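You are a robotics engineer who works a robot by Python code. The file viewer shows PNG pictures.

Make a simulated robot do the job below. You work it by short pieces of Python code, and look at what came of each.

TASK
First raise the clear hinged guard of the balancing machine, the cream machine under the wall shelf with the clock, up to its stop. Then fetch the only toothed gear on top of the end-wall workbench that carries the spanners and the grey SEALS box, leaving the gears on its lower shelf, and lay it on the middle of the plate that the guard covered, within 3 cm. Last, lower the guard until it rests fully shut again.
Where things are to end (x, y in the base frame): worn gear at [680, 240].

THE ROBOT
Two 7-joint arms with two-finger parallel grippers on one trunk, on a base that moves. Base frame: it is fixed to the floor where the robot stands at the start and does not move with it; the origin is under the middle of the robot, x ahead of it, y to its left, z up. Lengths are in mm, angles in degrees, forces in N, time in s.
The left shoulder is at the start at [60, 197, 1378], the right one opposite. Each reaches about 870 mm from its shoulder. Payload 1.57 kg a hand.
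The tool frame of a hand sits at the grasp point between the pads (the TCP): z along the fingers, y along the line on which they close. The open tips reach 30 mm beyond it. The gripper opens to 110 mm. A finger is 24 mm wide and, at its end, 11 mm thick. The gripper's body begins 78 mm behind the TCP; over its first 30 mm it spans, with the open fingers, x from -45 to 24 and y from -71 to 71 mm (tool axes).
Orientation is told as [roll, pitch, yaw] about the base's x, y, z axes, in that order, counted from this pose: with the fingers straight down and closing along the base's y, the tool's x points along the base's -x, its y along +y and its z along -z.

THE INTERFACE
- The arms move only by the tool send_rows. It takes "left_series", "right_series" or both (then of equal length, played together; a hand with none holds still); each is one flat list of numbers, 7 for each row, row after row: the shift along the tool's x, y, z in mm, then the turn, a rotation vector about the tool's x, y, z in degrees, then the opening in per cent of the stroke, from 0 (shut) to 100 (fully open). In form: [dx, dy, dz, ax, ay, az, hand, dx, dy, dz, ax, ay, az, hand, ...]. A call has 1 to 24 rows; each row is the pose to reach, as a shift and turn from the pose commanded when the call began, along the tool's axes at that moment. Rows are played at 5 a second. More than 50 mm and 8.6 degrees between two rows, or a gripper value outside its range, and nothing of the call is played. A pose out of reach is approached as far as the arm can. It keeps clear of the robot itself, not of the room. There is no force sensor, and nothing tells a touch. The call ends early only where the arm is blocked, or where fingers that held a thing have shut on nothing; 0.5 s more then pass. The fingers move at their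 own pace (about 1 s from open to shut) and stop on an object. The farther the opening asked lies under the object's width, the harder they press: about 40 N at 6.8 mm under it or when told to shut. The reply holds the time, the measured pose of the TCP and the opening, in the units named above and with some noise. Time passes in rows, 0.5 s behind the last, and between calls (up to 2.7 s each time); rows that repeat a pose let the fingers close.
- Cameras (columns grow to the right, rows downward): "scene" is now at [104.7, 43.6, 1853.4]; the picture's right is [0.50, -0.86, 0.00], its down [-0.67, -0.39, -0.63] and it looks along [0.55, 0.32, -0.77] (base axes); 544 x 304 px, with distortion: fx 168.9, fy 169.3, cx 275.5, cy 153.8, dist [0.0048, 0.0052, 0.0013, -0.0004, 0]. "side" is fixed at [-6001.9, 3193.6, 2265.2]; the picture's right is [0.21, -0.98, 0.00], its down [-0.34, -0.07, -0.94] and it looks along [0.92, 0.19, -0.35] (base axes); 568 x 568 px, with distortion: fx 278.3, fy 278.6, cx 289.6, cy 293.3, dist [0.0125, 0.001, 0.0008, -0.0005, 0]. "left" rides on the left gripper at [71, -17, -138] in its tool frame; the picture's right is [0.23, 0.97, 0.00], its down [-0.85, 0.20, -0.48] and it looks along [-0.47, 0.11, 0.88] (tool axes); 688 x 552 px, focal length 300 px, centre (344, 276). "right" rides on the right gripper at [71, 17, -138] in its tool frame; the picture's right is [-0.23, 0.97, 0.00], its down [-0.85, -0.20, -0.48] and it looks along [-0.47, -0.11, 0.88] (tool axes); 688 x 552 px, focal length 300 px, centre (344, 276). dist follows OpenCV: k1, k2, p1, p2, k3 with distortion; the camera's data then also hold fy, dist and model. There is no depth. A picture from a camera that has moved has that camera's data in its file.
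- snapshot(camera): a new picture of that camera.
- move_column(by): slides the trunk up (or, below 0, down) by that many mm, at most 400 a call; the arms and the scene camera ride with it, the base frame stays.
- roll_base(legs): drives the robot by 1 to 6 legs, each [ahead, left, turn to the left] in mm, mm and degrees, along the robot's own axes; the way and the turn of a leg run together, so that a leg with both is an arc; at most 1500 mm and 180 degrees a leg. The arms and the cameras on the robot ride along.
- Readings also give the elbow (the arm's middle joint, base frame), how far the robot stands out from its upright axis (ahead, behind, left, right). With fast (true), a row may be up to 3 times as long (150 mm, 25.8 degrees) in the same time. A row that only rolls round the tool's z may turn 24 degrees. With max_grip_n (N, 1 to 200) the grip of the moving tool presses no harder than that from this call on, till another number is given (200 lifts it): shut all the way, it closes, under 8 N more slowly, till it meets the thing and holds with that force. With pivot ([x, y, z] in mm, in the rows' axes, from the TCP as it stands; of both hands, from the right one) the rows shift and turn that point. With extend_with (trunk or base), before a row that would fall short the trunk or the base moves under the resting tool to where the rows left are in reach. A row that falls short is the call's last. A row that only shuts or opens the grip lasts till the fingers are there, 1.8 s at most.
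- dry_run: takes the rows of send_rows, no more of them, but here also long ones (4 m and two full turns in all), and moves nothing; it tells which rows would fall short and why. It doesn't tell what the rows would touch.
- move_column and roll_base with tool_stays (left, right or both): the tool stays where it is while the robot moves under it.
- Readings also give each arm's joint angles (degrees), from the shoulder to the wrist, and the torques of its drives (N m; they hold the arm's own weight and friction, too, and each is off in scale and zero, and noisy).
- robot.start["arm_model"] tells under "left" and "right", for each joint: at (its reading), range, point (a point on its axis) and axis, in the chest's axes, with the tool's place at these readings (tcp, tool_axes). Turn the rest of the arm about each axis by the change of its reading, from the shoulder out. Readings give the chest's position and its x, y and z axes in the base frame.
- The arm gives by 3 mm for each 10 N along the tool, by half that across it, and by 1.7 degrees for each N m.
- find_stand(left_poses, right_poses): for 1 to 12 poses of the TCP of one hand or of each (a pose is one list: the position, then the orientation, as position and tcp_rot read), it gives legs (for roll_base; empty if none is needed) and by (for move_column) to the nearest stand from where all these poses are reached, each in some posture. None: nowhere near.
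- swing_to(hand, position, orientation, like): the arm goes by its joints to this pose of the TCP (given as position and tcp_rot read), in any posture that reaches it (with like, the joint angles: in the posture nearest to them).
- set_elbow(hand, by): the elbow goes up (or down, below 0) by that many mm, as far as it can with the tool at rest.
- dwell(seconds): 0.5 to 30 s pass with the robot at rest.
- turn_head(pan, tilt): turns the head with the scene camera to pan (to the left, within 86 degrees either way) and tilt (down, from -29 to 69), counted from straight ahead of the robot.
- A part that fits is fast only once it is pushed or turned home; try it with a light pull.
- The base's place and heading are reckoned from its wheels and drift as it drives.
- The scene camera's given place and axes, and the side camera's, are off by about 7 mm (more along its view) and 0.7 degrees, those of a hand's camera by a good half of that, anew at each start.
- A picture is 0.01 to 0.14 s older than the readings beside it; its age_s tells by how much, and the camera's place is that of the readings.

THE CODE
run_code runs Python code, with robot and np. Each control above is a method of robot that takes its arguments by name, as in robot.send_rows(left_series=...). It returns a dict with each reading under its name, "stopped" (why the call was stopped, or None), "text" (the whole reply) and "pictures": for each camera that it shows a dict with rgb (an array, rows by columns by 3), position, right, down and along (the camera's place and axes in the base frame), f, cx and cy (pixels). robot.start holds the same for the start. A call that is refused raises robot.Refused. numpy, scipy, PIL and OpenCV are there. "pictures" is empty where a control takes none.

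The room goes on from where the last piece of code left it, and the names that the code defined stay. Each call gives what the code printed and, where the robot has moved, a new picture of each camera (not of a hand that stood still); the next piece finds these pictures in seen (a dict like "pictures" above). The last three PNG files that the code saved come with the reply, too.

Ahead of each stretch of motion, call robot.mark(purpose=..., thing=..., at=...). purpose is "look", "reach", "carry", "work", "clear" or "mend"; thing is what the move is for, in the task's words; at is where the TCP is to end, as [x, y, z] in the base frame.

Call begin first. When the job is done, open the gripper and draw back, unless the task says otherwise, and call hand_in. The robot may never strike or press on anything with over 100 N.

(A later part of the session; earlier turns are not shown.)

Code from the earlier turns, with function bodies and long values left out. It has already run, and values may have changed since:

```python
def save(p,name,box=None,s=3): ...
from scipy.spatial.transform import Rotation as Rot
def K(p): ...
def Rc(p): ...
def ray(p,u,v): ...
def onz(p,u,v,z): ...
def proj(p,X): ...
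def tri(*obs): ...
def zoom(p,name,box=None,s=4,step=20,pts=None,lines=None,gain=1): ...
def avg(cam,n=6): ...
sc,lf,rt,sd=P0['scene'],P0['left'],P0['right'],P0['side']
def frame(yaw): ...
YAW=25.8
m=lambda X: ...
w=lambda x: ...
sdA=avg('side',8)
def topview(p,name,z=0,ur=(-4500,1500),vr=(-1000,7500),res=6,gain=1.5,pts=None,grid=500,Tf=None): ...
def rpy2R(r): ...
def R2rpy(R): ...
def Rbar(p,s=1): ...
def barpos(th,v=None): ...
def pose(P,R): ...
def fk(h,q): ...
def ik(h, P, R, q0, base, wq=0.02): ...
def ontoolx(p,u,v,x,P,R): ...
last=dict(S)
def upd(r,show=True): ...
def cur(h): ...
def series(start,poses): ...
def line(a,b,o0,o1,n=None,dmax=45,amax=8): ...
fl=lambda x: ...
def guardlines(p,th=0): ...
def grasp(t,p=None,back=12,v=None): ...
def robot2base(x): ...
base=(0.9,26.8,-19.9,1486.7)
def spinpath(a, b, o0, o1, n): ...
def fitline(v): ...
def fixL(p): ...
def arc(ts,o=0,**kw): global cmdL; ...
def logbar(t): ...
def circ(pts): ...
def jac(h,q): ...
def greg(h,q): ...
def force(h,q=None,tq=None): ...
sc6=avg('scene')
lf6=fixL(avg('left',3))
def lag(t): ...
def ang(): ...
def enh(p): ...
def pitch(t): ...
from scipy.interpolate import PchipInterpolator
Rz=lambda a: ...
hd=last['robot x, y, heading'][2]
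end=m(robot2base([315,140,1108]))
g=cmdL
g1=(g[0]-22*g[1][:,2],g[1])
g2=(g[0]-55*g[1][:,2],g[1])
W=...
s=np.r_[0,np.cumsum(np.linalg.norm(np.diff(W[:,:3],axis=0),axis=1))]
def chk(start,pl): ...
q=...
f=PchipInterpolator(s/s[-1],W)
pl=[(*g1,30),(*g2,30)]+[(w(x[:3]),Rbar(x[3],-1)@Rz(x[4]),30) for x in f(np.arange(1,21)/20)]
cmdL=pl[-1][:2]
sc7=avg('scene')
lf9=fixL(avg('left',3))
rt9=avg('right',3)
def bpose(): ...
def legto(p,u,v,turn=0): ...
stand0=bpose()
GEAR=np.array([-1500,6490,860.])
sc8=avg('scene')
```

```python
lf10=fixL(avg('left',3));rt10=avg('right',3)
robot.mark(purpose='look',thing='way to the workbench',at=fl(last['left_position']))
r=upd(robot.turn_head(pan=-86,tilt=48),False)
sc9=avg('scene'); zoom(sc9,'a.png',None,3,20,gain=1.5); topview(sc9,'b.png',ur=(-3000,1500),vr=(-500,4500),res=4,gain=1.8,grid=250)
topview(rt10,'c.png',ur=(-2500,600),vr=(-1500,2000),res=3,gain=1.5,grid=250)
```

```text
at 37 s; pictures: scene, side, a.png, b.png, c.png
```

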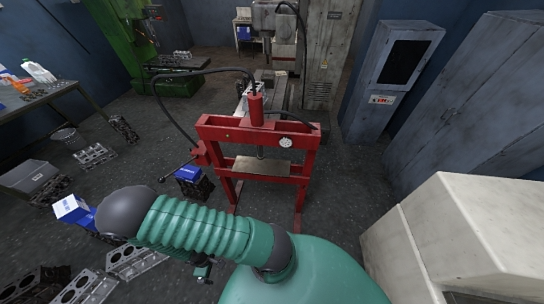

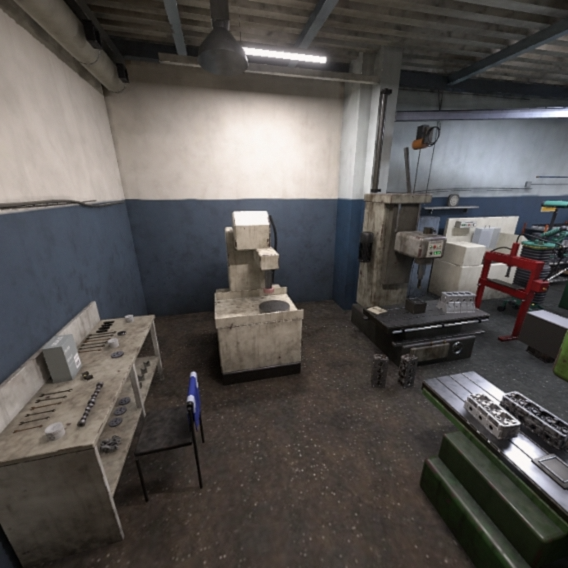

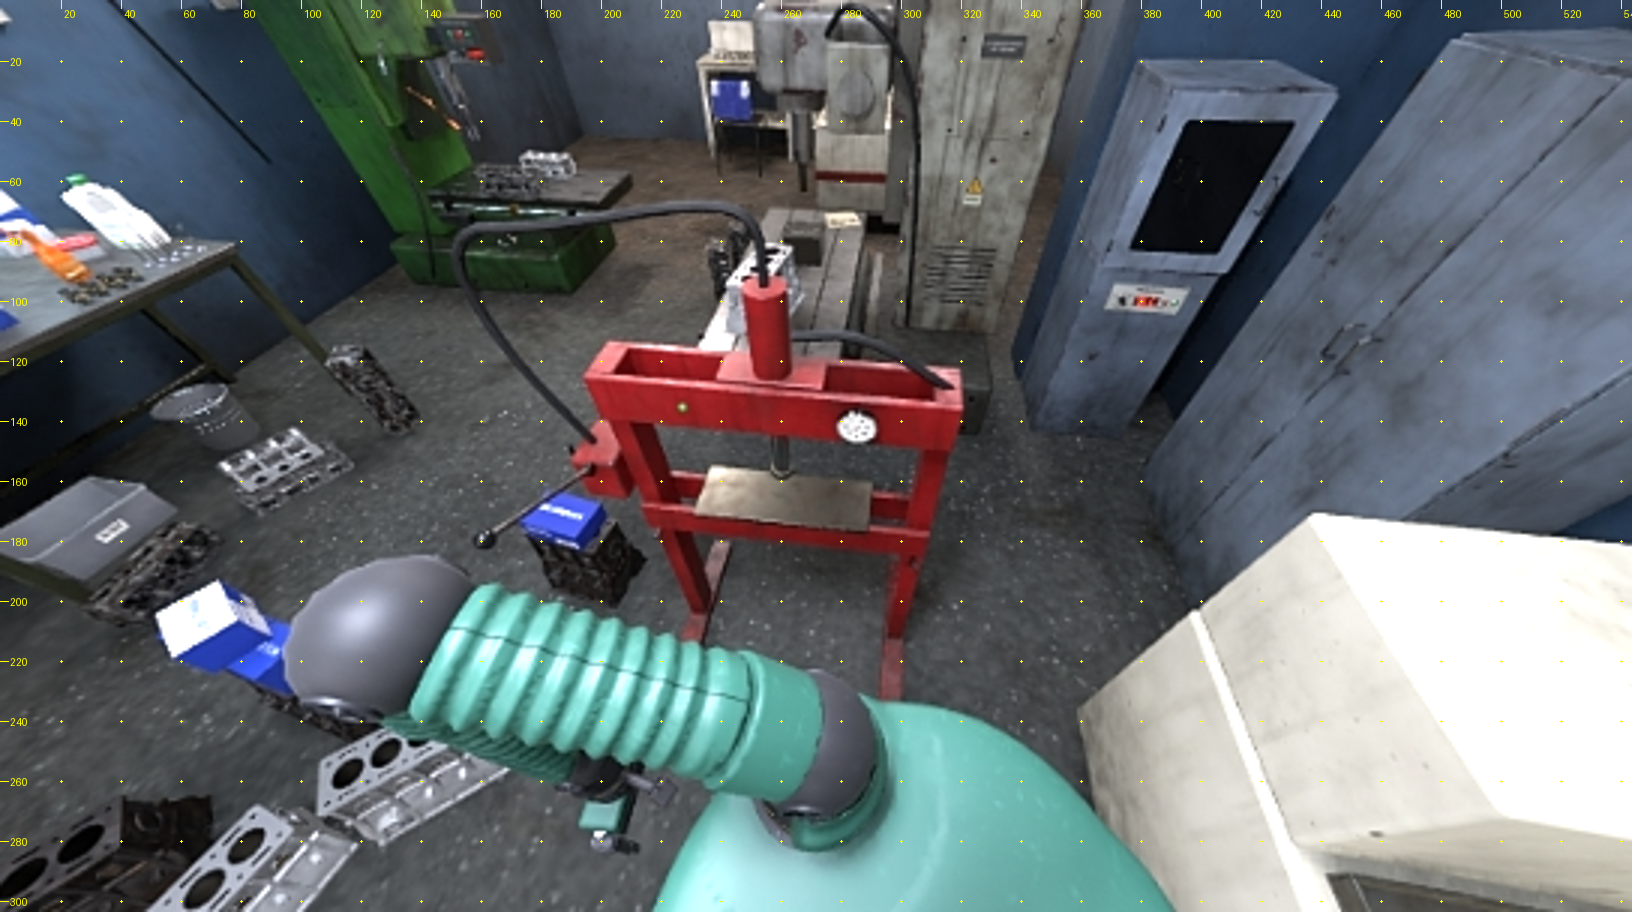

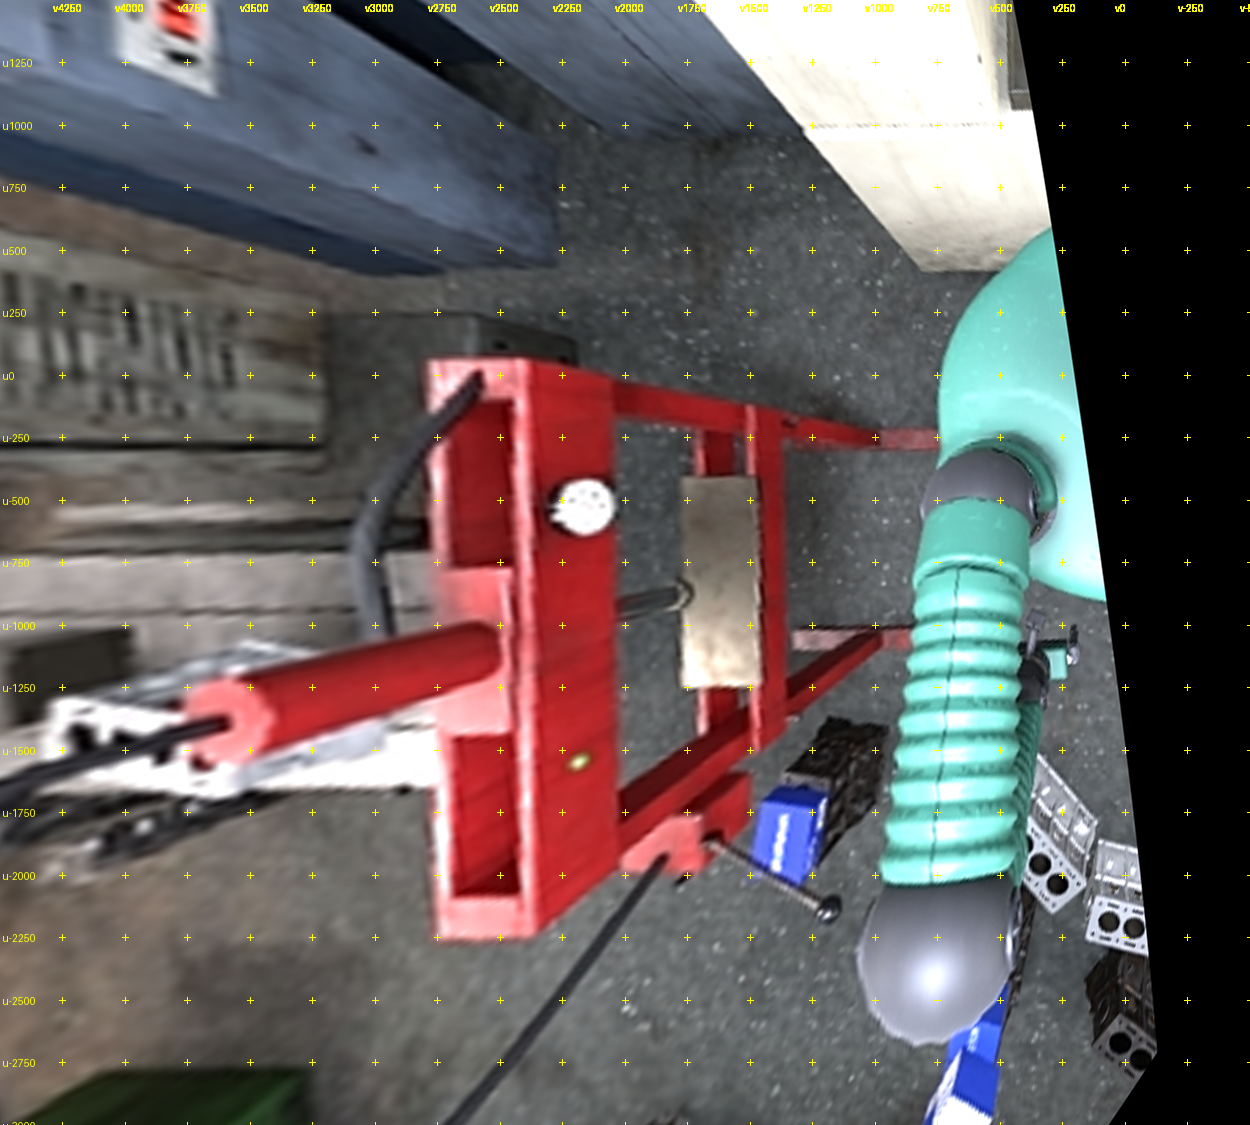

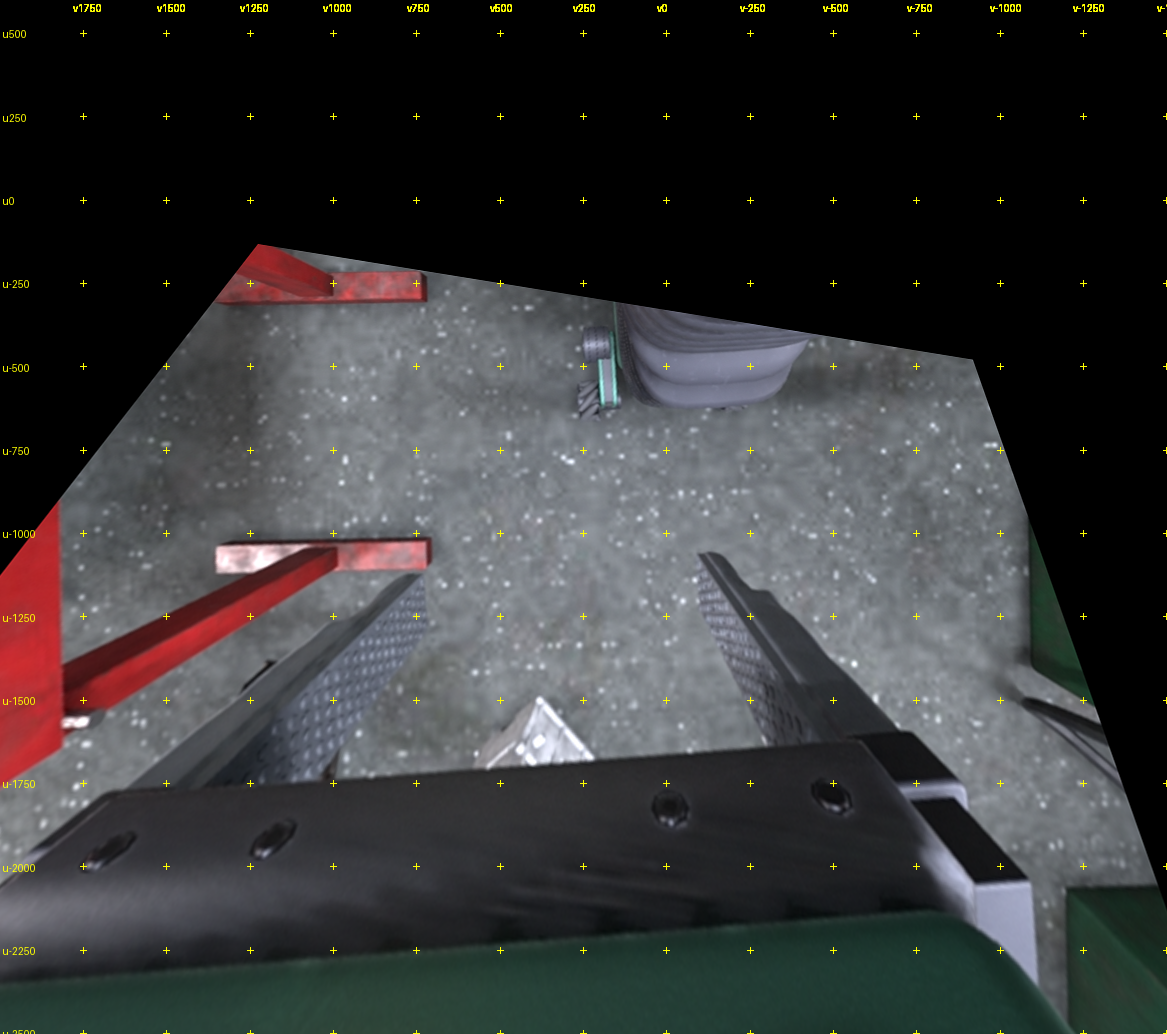

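```python
sdB=avg('side',8)
zoom(sdB,'a.png',(420,190,568,370),8,10,gain=1.6)
zoom(sc9,'b.png',(180,40,370,250),6,10,gain=1.8)
def T(n,*o):
    X,e=tri(*o); print(n,m(X),np.array(e))
T('beam far +u',(sdA,485,251),(sc9,320,123))
T('beam far -u',(sdA,535,262),(sc9,203,114),(sc8,399,187.5))
T('cyl top',(sdA,515.5,242.5),(sc9,255,95))
T('bore base corner',(sdA,470,357),(sc8,430,206))
T('bore table corner',(sdA,488,315),(sc8,430,207))
T('mill table',(sdA,473,371),(sc9,207,65),(sc8,421,144))
T('mill table2',(sdA,422,381),(sc9,210,57),(sc8,444,140))
print('machine corner',m(onz(sc9,359,236,0)))
T('box corner',(sc9,437,171.5),(sc,101.5,182.5),(sc7,45,265))
```

```text
beam far +u [-219.5 1088.7 1259.7] [15.4 15.4]
beam far -u [-1041.8  1054.7  1267.8] [38.4 14.7 24.1]
cyl top [-634.7 1015.4 1473.4] [19.4 19.4]
bore base corner [-1514.9  2484.7   232.7] [42.7 42.7]
bore table corner [-1247.9  1961.6   626.4] [5.5 5.5]
mill table [-2272.5  3292.    670.8] [13.8 98.9 85.3]
mill table2 [-2337.4  3838.    662.9] [37.1  8.  32.7]
machine corner [422.3 814.7   0. ]
box corner [ 447.9  827.3 1161.1] [5.8 2.  4.1]
at 37 s; pictures: a.png, b.png
```

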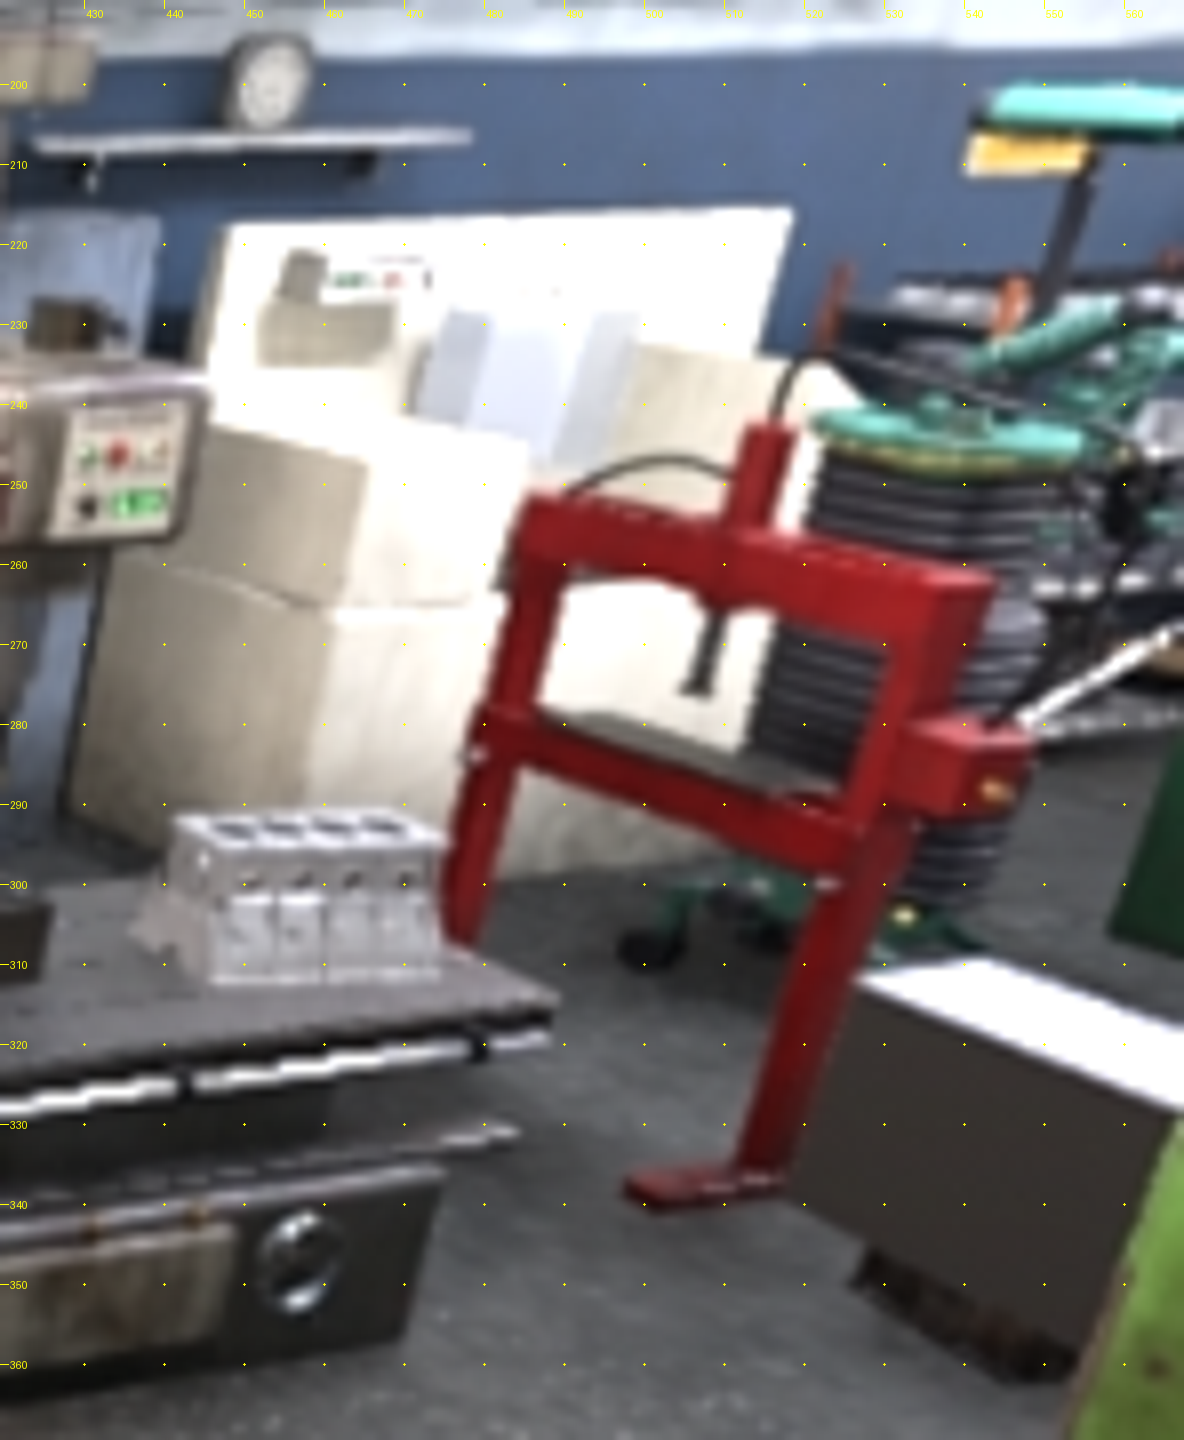

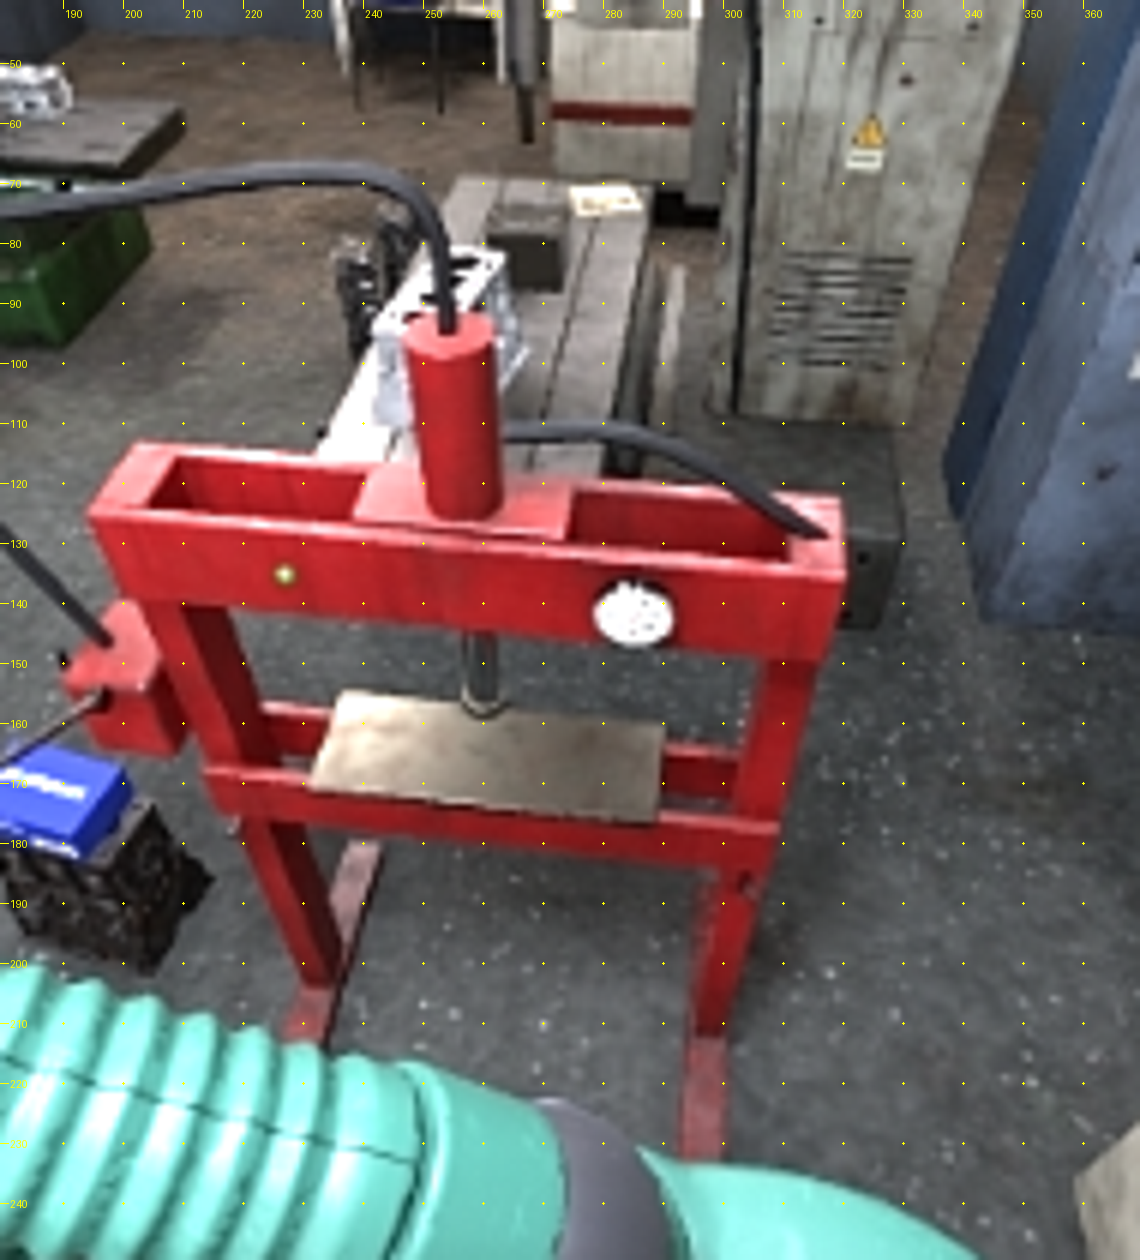

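```python
def arcleg(p,q):
    turn=(q[2]-p[2]+180)%360-180; th=np.radians(turn)
    d=Rz(-p[2]-turn/2)@np.array([q[0]-p[0],q[1]-p[1],0]); d=d/np.sinc(th/2/np.pi)
    return [float(d[0]),float(d[1]),float(turn)]
def drive(*wps,**kw):
    p=bpose(); legs=[]
    for q in wps: legs.append(arcleg(p,q)); p=q
    print(np.array(legs)); r=upd(robot.roll_base(legs=legs,**kw),False); print('stopped',r['stopped'],'t',r['t'],'pose',bpose(),r['stands out'])
    if r['stopped']: print(r['text'])
    return r
robot.mark(purpose='reach',thing='toothed gear on the workbench',at=fl(w(GEAR)))
upd(robot.turn_head(pan=0,tilt=52),False)
drive((-60,130,90),(100,280,90))
sc10=avg('scene');lf11=fixL(avg('left',3));rt11=avg('right',3)
topview(sc10,'a.png',ur=(-1500,1200),vr=(0,2800),res=3,gain=1.8,grid=250)
topview(lf11,'b.png',ur=(-700,700),vr=(0,1600),res=2,gain=1.8,grid=100)
topview(rt11,'c.png',ur=(-700,700),vr=(0,1600),res=2,gain=1.5,grid=100)
```

```text
[[-172.3 -303.9  -94.2]
 [ 150.  -160.     0. ]]
stopped None t 44.9 pose [107.7 271.1  89.6] [395.0, 317.0, 395.0, 289.0]
at 45 s; pictures: scene, right, left, side, a.png, b.png, c.png
```

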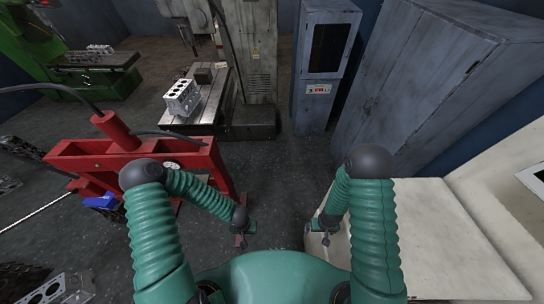

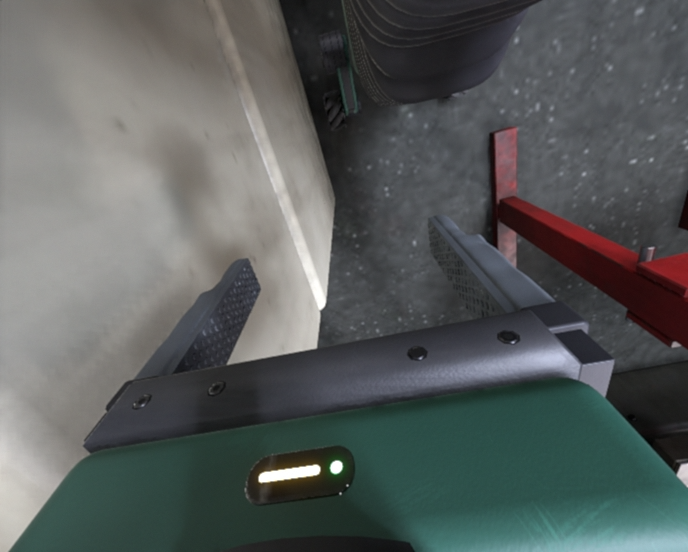

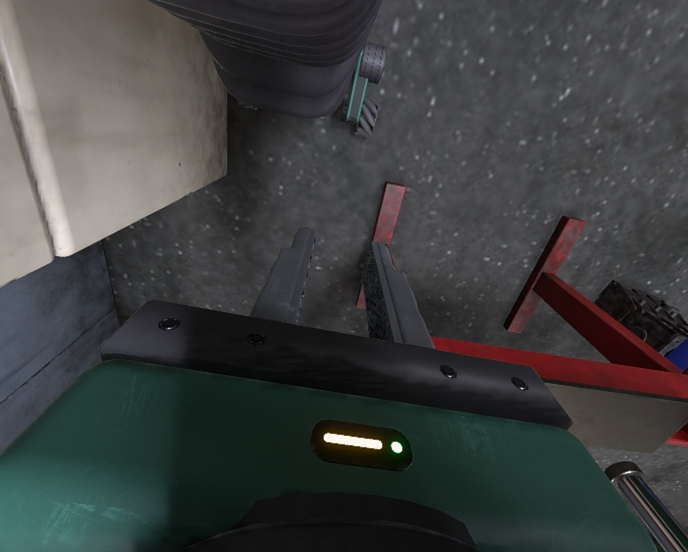

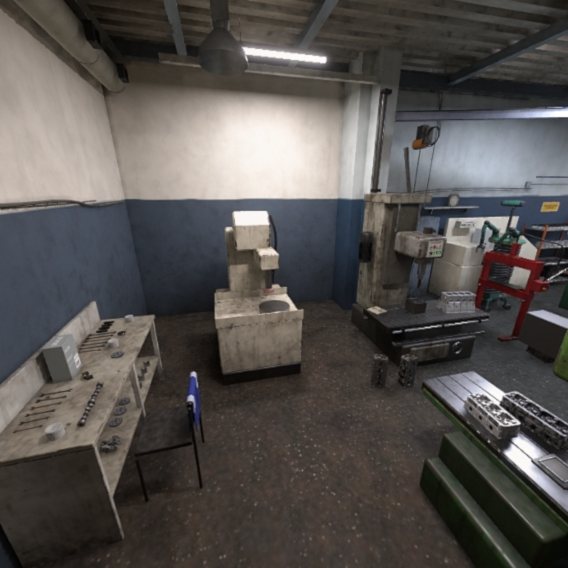

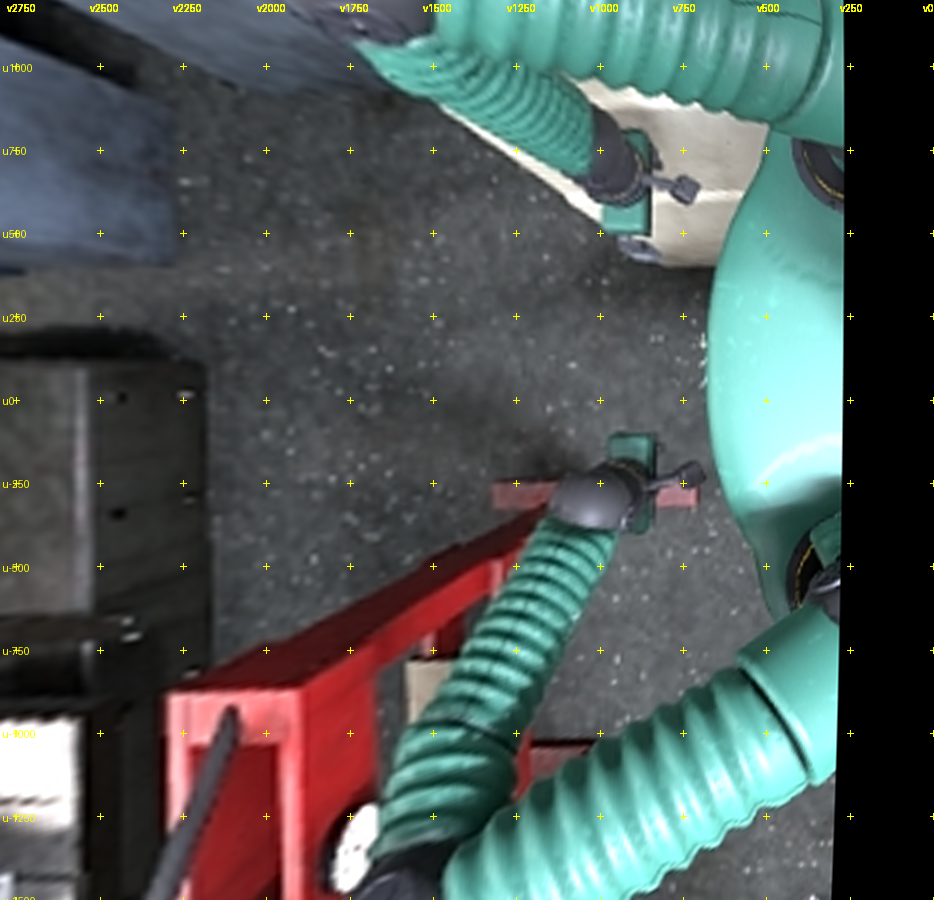

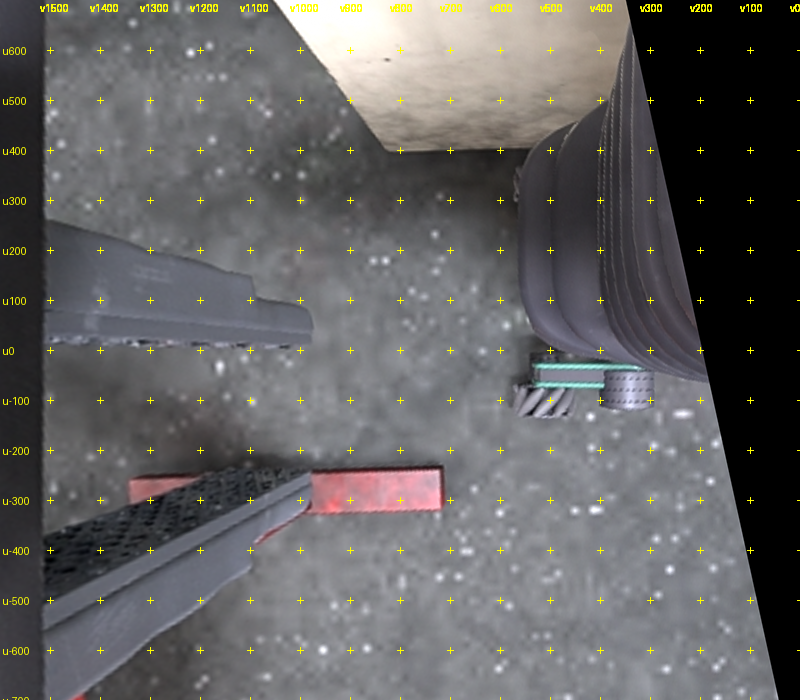

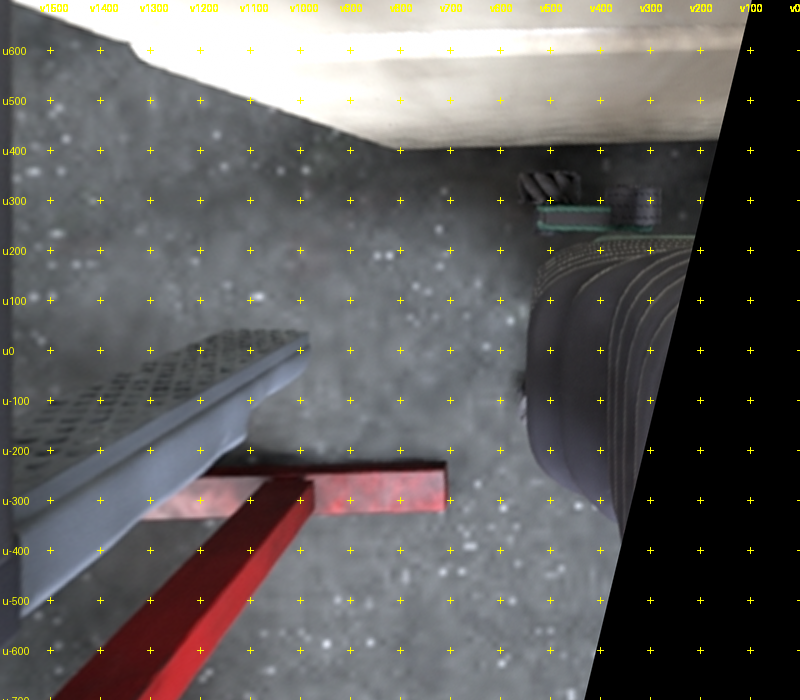

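```python
def rect(u0,u1,v0,v1,n=25):
    a=np.arange(u0,u1+1,n);b=np.arange(v0,v1+1,n)
    return np.array([(x,y) for x in list(a)+[u1] for y in(v0,v1)]+[(x,y) for x in(u0,u1) for y in b],float)
def simpath(p,wps,n=30):
    out=[]
    for q in wps:
        l=arcleg(p,q)
        for s in np.linspace(0,1,n):
            th=np.radians(l[2])*s; d=Rz(p[2]+l[2]*s/2)@np.array([l[0],l[1],0])*s*np.sinc(th/2/np.pi)
            out.append((p[0]+d[0],p[1]+d[1],p[2]+l[2]*s))
        p=q
    return out
def clear(p,wps,obs):
    path=simpath(p,wps)
    for k,(o,fp) in obs.items():
        best=(1e9,None)
        for q in path:
            x=(o-q[:2])@Rz(q[2])[:2,:2]; dx=np.maximum(fp[0]-x[:,0],x[:,0]-fp[1]);dy=np.maximum(fp[2]-x[:,1],x[:,1]-fp[3])
            d=np.where((dx>0)&(dy>0),np.hypot(dx,dy),np.maximum(dx,dy)).min()
            if d<best[0]: best=(d,q)
        if best[0]<400: print(' ',k,round(best[0]),np.array(best[1]))
LOW=(-325,305,-245,245); MID=(-300,400,-275,235); HIGH=(-325,400,-305,400)
obs={'foot1':(rect(-320,-230,710,1325),LOW),'foot2':(rect(-1110,-1030,700,1310),LOW),'press':(rect(-1100,-215,930,1100),MID),'mach':(rect(400,1000,-1000,820),LOW),'box':(rect(425,1000,350,820),MID),'bore':(rect(-1310,120,2160,3250),LOW),'btab':(rect(-1290,-560,1930,3500),LOW),'ecab':(rect(400,900,2280,2700),HIGH),'cab':(rect(930,1300,900,2100),HIGH)}
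wps=[(88,800,90.8),(95,1290,90.8),(20,1640,140),(-330,1655,181)]
clear(bpose(),wps,obs)
zoom(sc10,'a.png',(130,0,330,160),7,10,gain=1.8)
```

```text
foot1 69 [ 88.  800.   90.8]
  press 64 [ 88.  800.   90.8]
  mach 45 [107.7 271.1  89.6]
  box 40 [107.7 271.1  89.6]
  bore 128 [ -50.1 1663.7  148.5]
  btab -6 [-282.4 1668.   175.3]
  ecab 370 [  91.2 1491.8  117.9]
at 45 s; pictures: a.png
```

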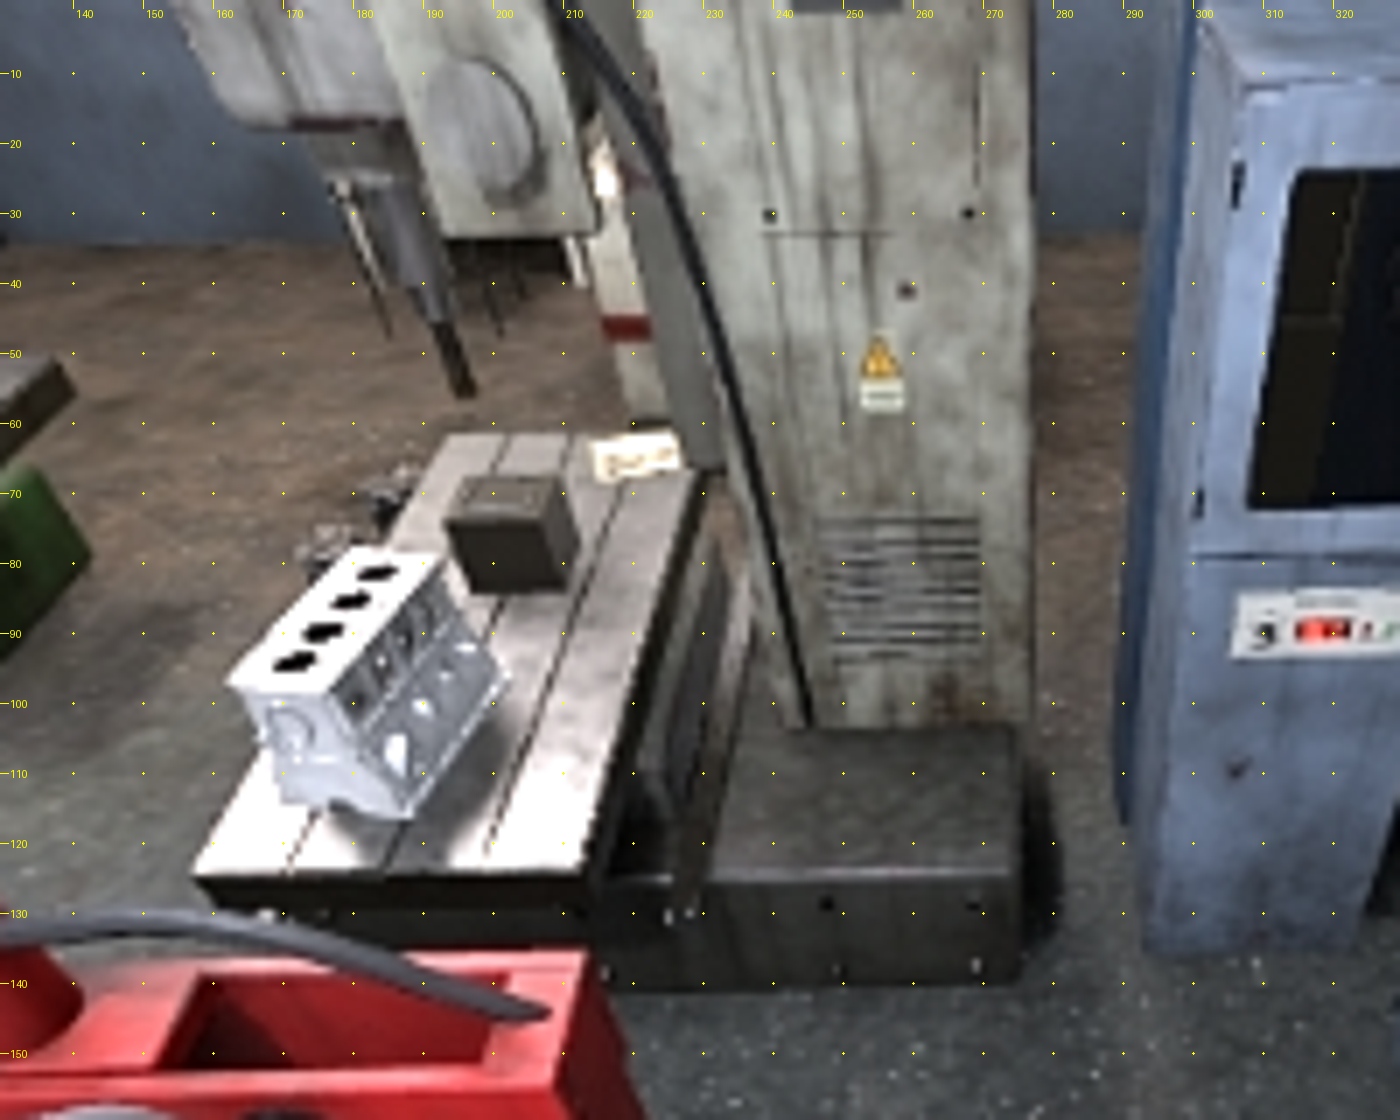

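```python
T('table corner',(sc10,157,124.5),(sc8,430,207),(sdB,489,314))
print(m(onz(sc10,212.5,124,630)),m(onz(sc10,223,130,400)))
wps=[(88,800,90.8),(100,1290,90.8),(110,1560,128),(-40,1640,181)]
clear(bpose(),wps,obs)
drive(*wps)
def maps(ur,vr,res=2,grid=100):
    global scN,lfN,rtN
    scN=avg('scene');lfN=fixL(avg('left',3));rtN=avg('right',3)
    topview(lfN,'b.png',ur=ur,vr=vr,res=res,gain=1.8,grid=grid)
    topview(rtN,'c.png',ur=ur,vr=vr,res=res,gain=1.8,grid=grid)
maps((-1500,300),(1000,2500)); sc11,lf12,rt12=scN,lfN,rtN
zoom(sc11,'a.png',None,3,20,gain=1.6)
```

```text
table corner [-1238.3  1906.1   632.9] [39.1 24.3 24.7]
[-610.7 1865.2  630. ] [-571.1 2003.7  400. ]
  foot1 65 [ -40. 1640.  181.]
  press 64 [ 88.  800.   90.8]
  mach 45 [107.7 271.1  89.6]
  box 40 [107.7 271.1  89.6]
  bore 184 [  72.4 1599.4  144.4]
  btab 217 [ -40. 1640.  181.]
  ecab 351 [ 120.9 1513.9  121.6]
  cab 378 [ 115.  1541.7  125.4]
[[ 528.9   17.9    1.2]
 [ 489.8  -18.8    0. ]
 [ 255.8 -100.9   37.2]
 [ 176.    -7.9   53. ]]
stopped None t 54.5 pose [ -44.2 1645.3 -179.3] [396.0, 322.0, 399.0, 298.0]
at 54 s; pictures: scene, right, left, side, b.png, c.png, a.png
```

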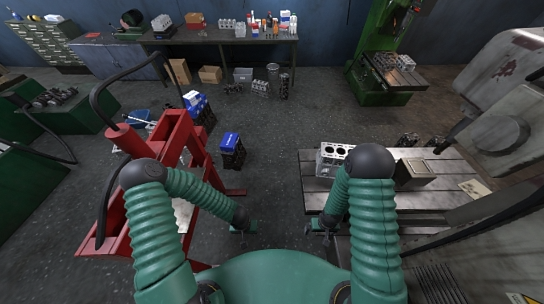

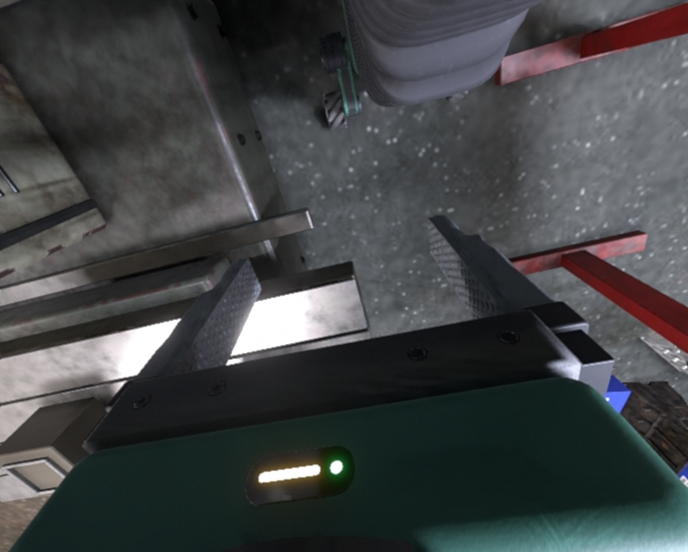

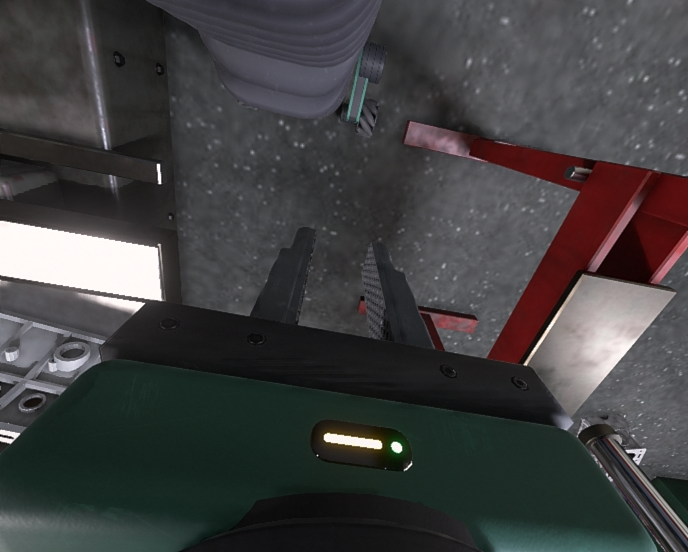

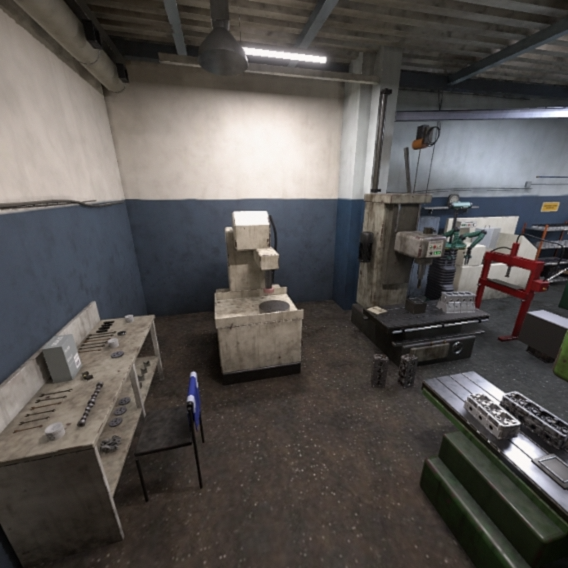

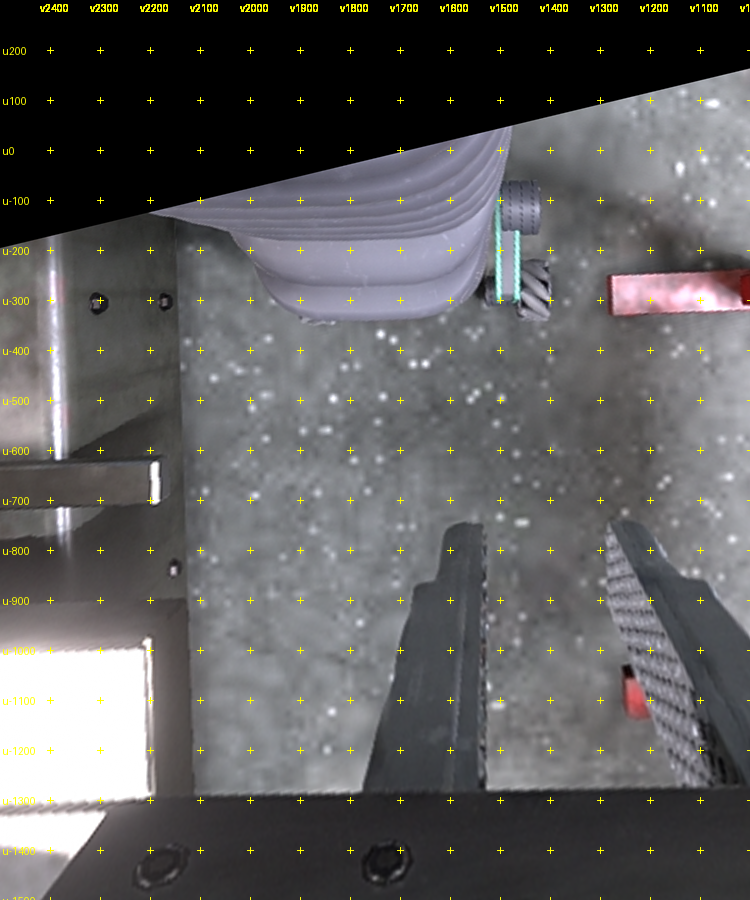

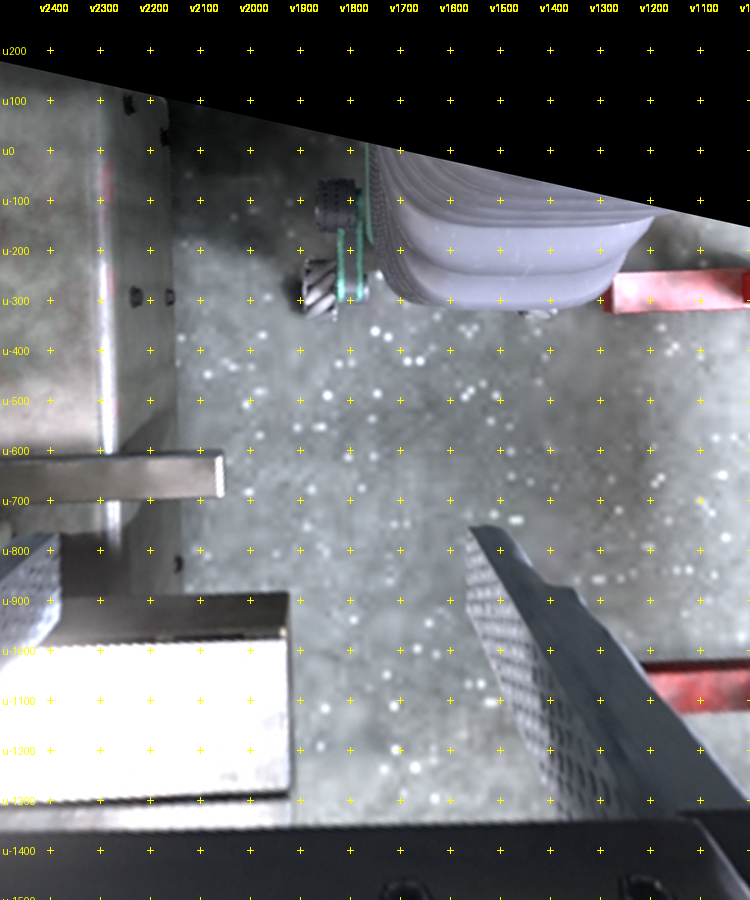

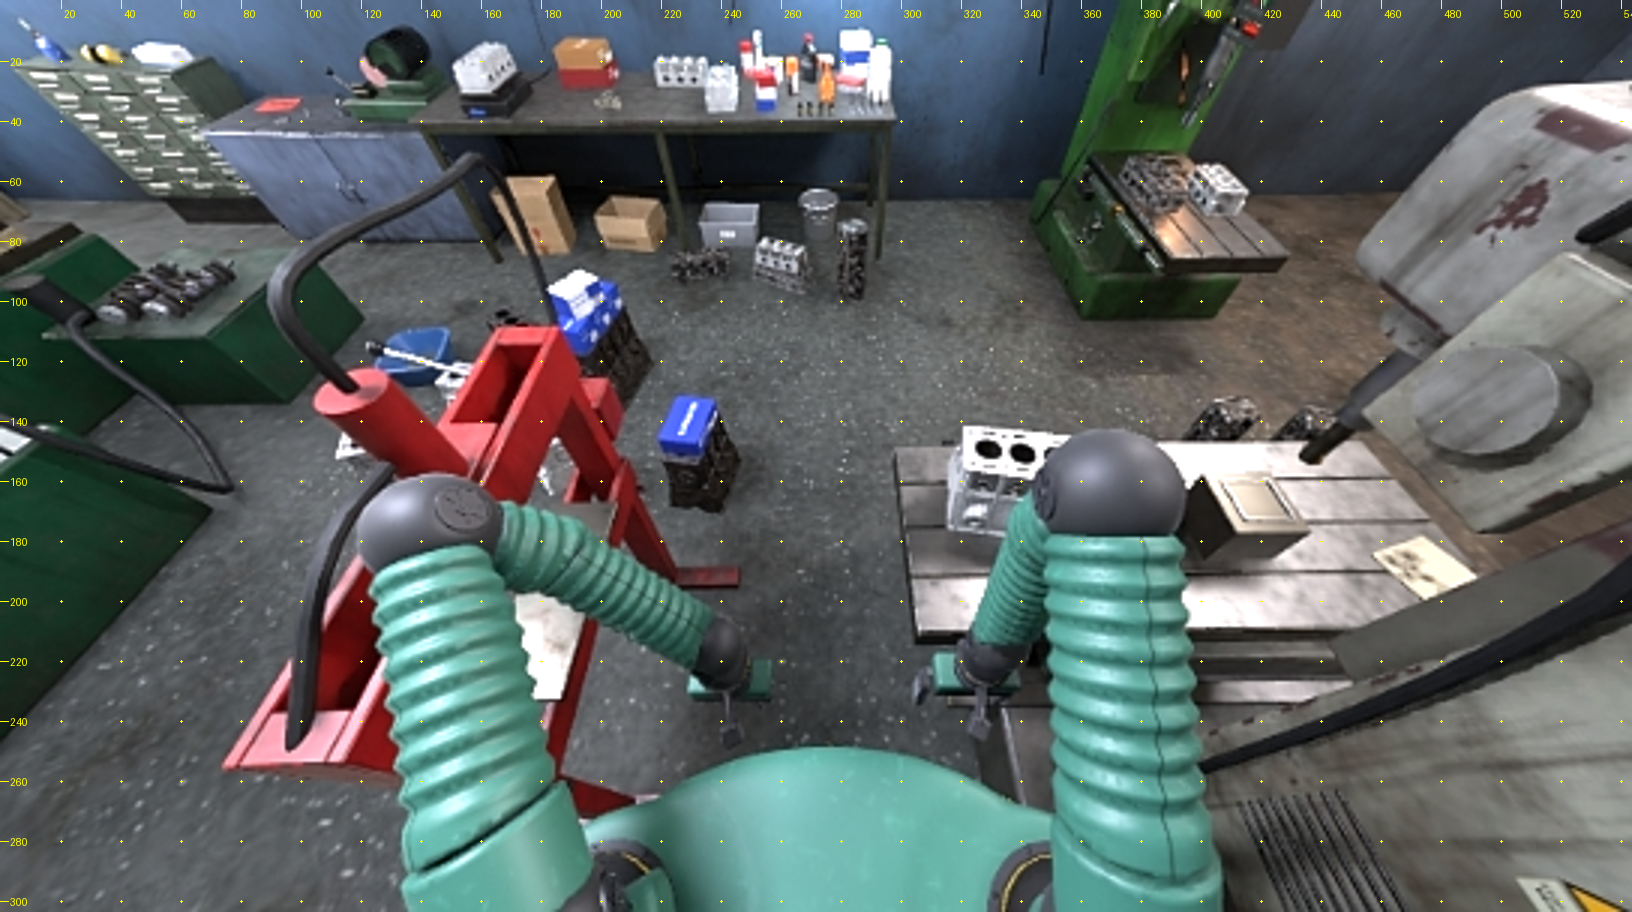

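```python
T('mill t1',(sc11,388,85),(sdA,473,371),(sc9,201,66));T('mill t2',(sc11,428,85),(sdA,422,381),(sc9,210,57))
print(m(onz(sc11,388,85,660)),m(onz(sc11,428,85,660)),m(onz(sc11,360,106,0)),m(onz(sc11,298,149,600)),m(onz(sc11,246,153,0)),m(onz(sc11,240,170,0)))
BEL=(-200,200,-180,180)
obs={'foot1':(rect(-325,-245,680,1290),LOW),'foot2':(rect(-1110,-1030,660,1262),LOW),'press':(rect(-1100,-215,900,1075),HIGH),'bore':(rect(-1330,100,2115,3250),LOW),'btab':(rect(-1320,-560,1860,3300),BEL),'btabW':(rect(-1320,-560,1860,3300),LOW),'block':(rect(-1680,-1350,850,1200),LOW),'head':(rect(-3200,-3000,1700,1900),LOW)}
wps=[(-300,1607,181.8),(-1520,1572,181.8),(-2030,2070,91.8),(-2050,2750,91.8)]
clear(bpose(),wps,obs)
drive(*wps)
maps((-2900,-1200),(2500,4200)); sc12,lf13,rt13=scN,lfN,rtN
zoom(sc12,'a.png',None,3,20,gain=1.6)
```

```text
mill t1 [-2299.7  3233.4   688.4] [86.2 56.9 40.7]
mill t2 [-2344.1  3804.1   675. ] [77.7 63.7 14.9]
[-2431.6  3222.5   660. ] [-2432.5  3780.8   660. ] [-2844.9  3210.     -0. ] [-1285.6  1866.    600. ] [-1696.4  1192.1     0. ] [-1400.9  1144.8     0. ]
  foot1 71 [-300.  1607.  -178.2]
  foot2 76 [-846.9 1591.3  181.8]
  press 108 [-720.7 1594.9  181.8]
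  bore 223 [ -44.2 1645.3 -179.3]
  btab 80 [-720.7 1594.9  181.8]
  btabW 8 [-247.1 1615.3 -178.4]
  block 63 [-1732.2  1616.1   157. ]
[[ 256.6   32.8    1.1]
 [1220.5   -3.3    0. ]
 [ 791.6  -15.4  -90. ]
 [ 680.3   -1.4    0. ]]
stopped None t 69.9 pose [-2000.2  2736.5    90.1] [396.0, 322.0, 397.0, 305.0]
at 70 s; pictures: scene, right, left, side, b.png, c.png, a.png
```

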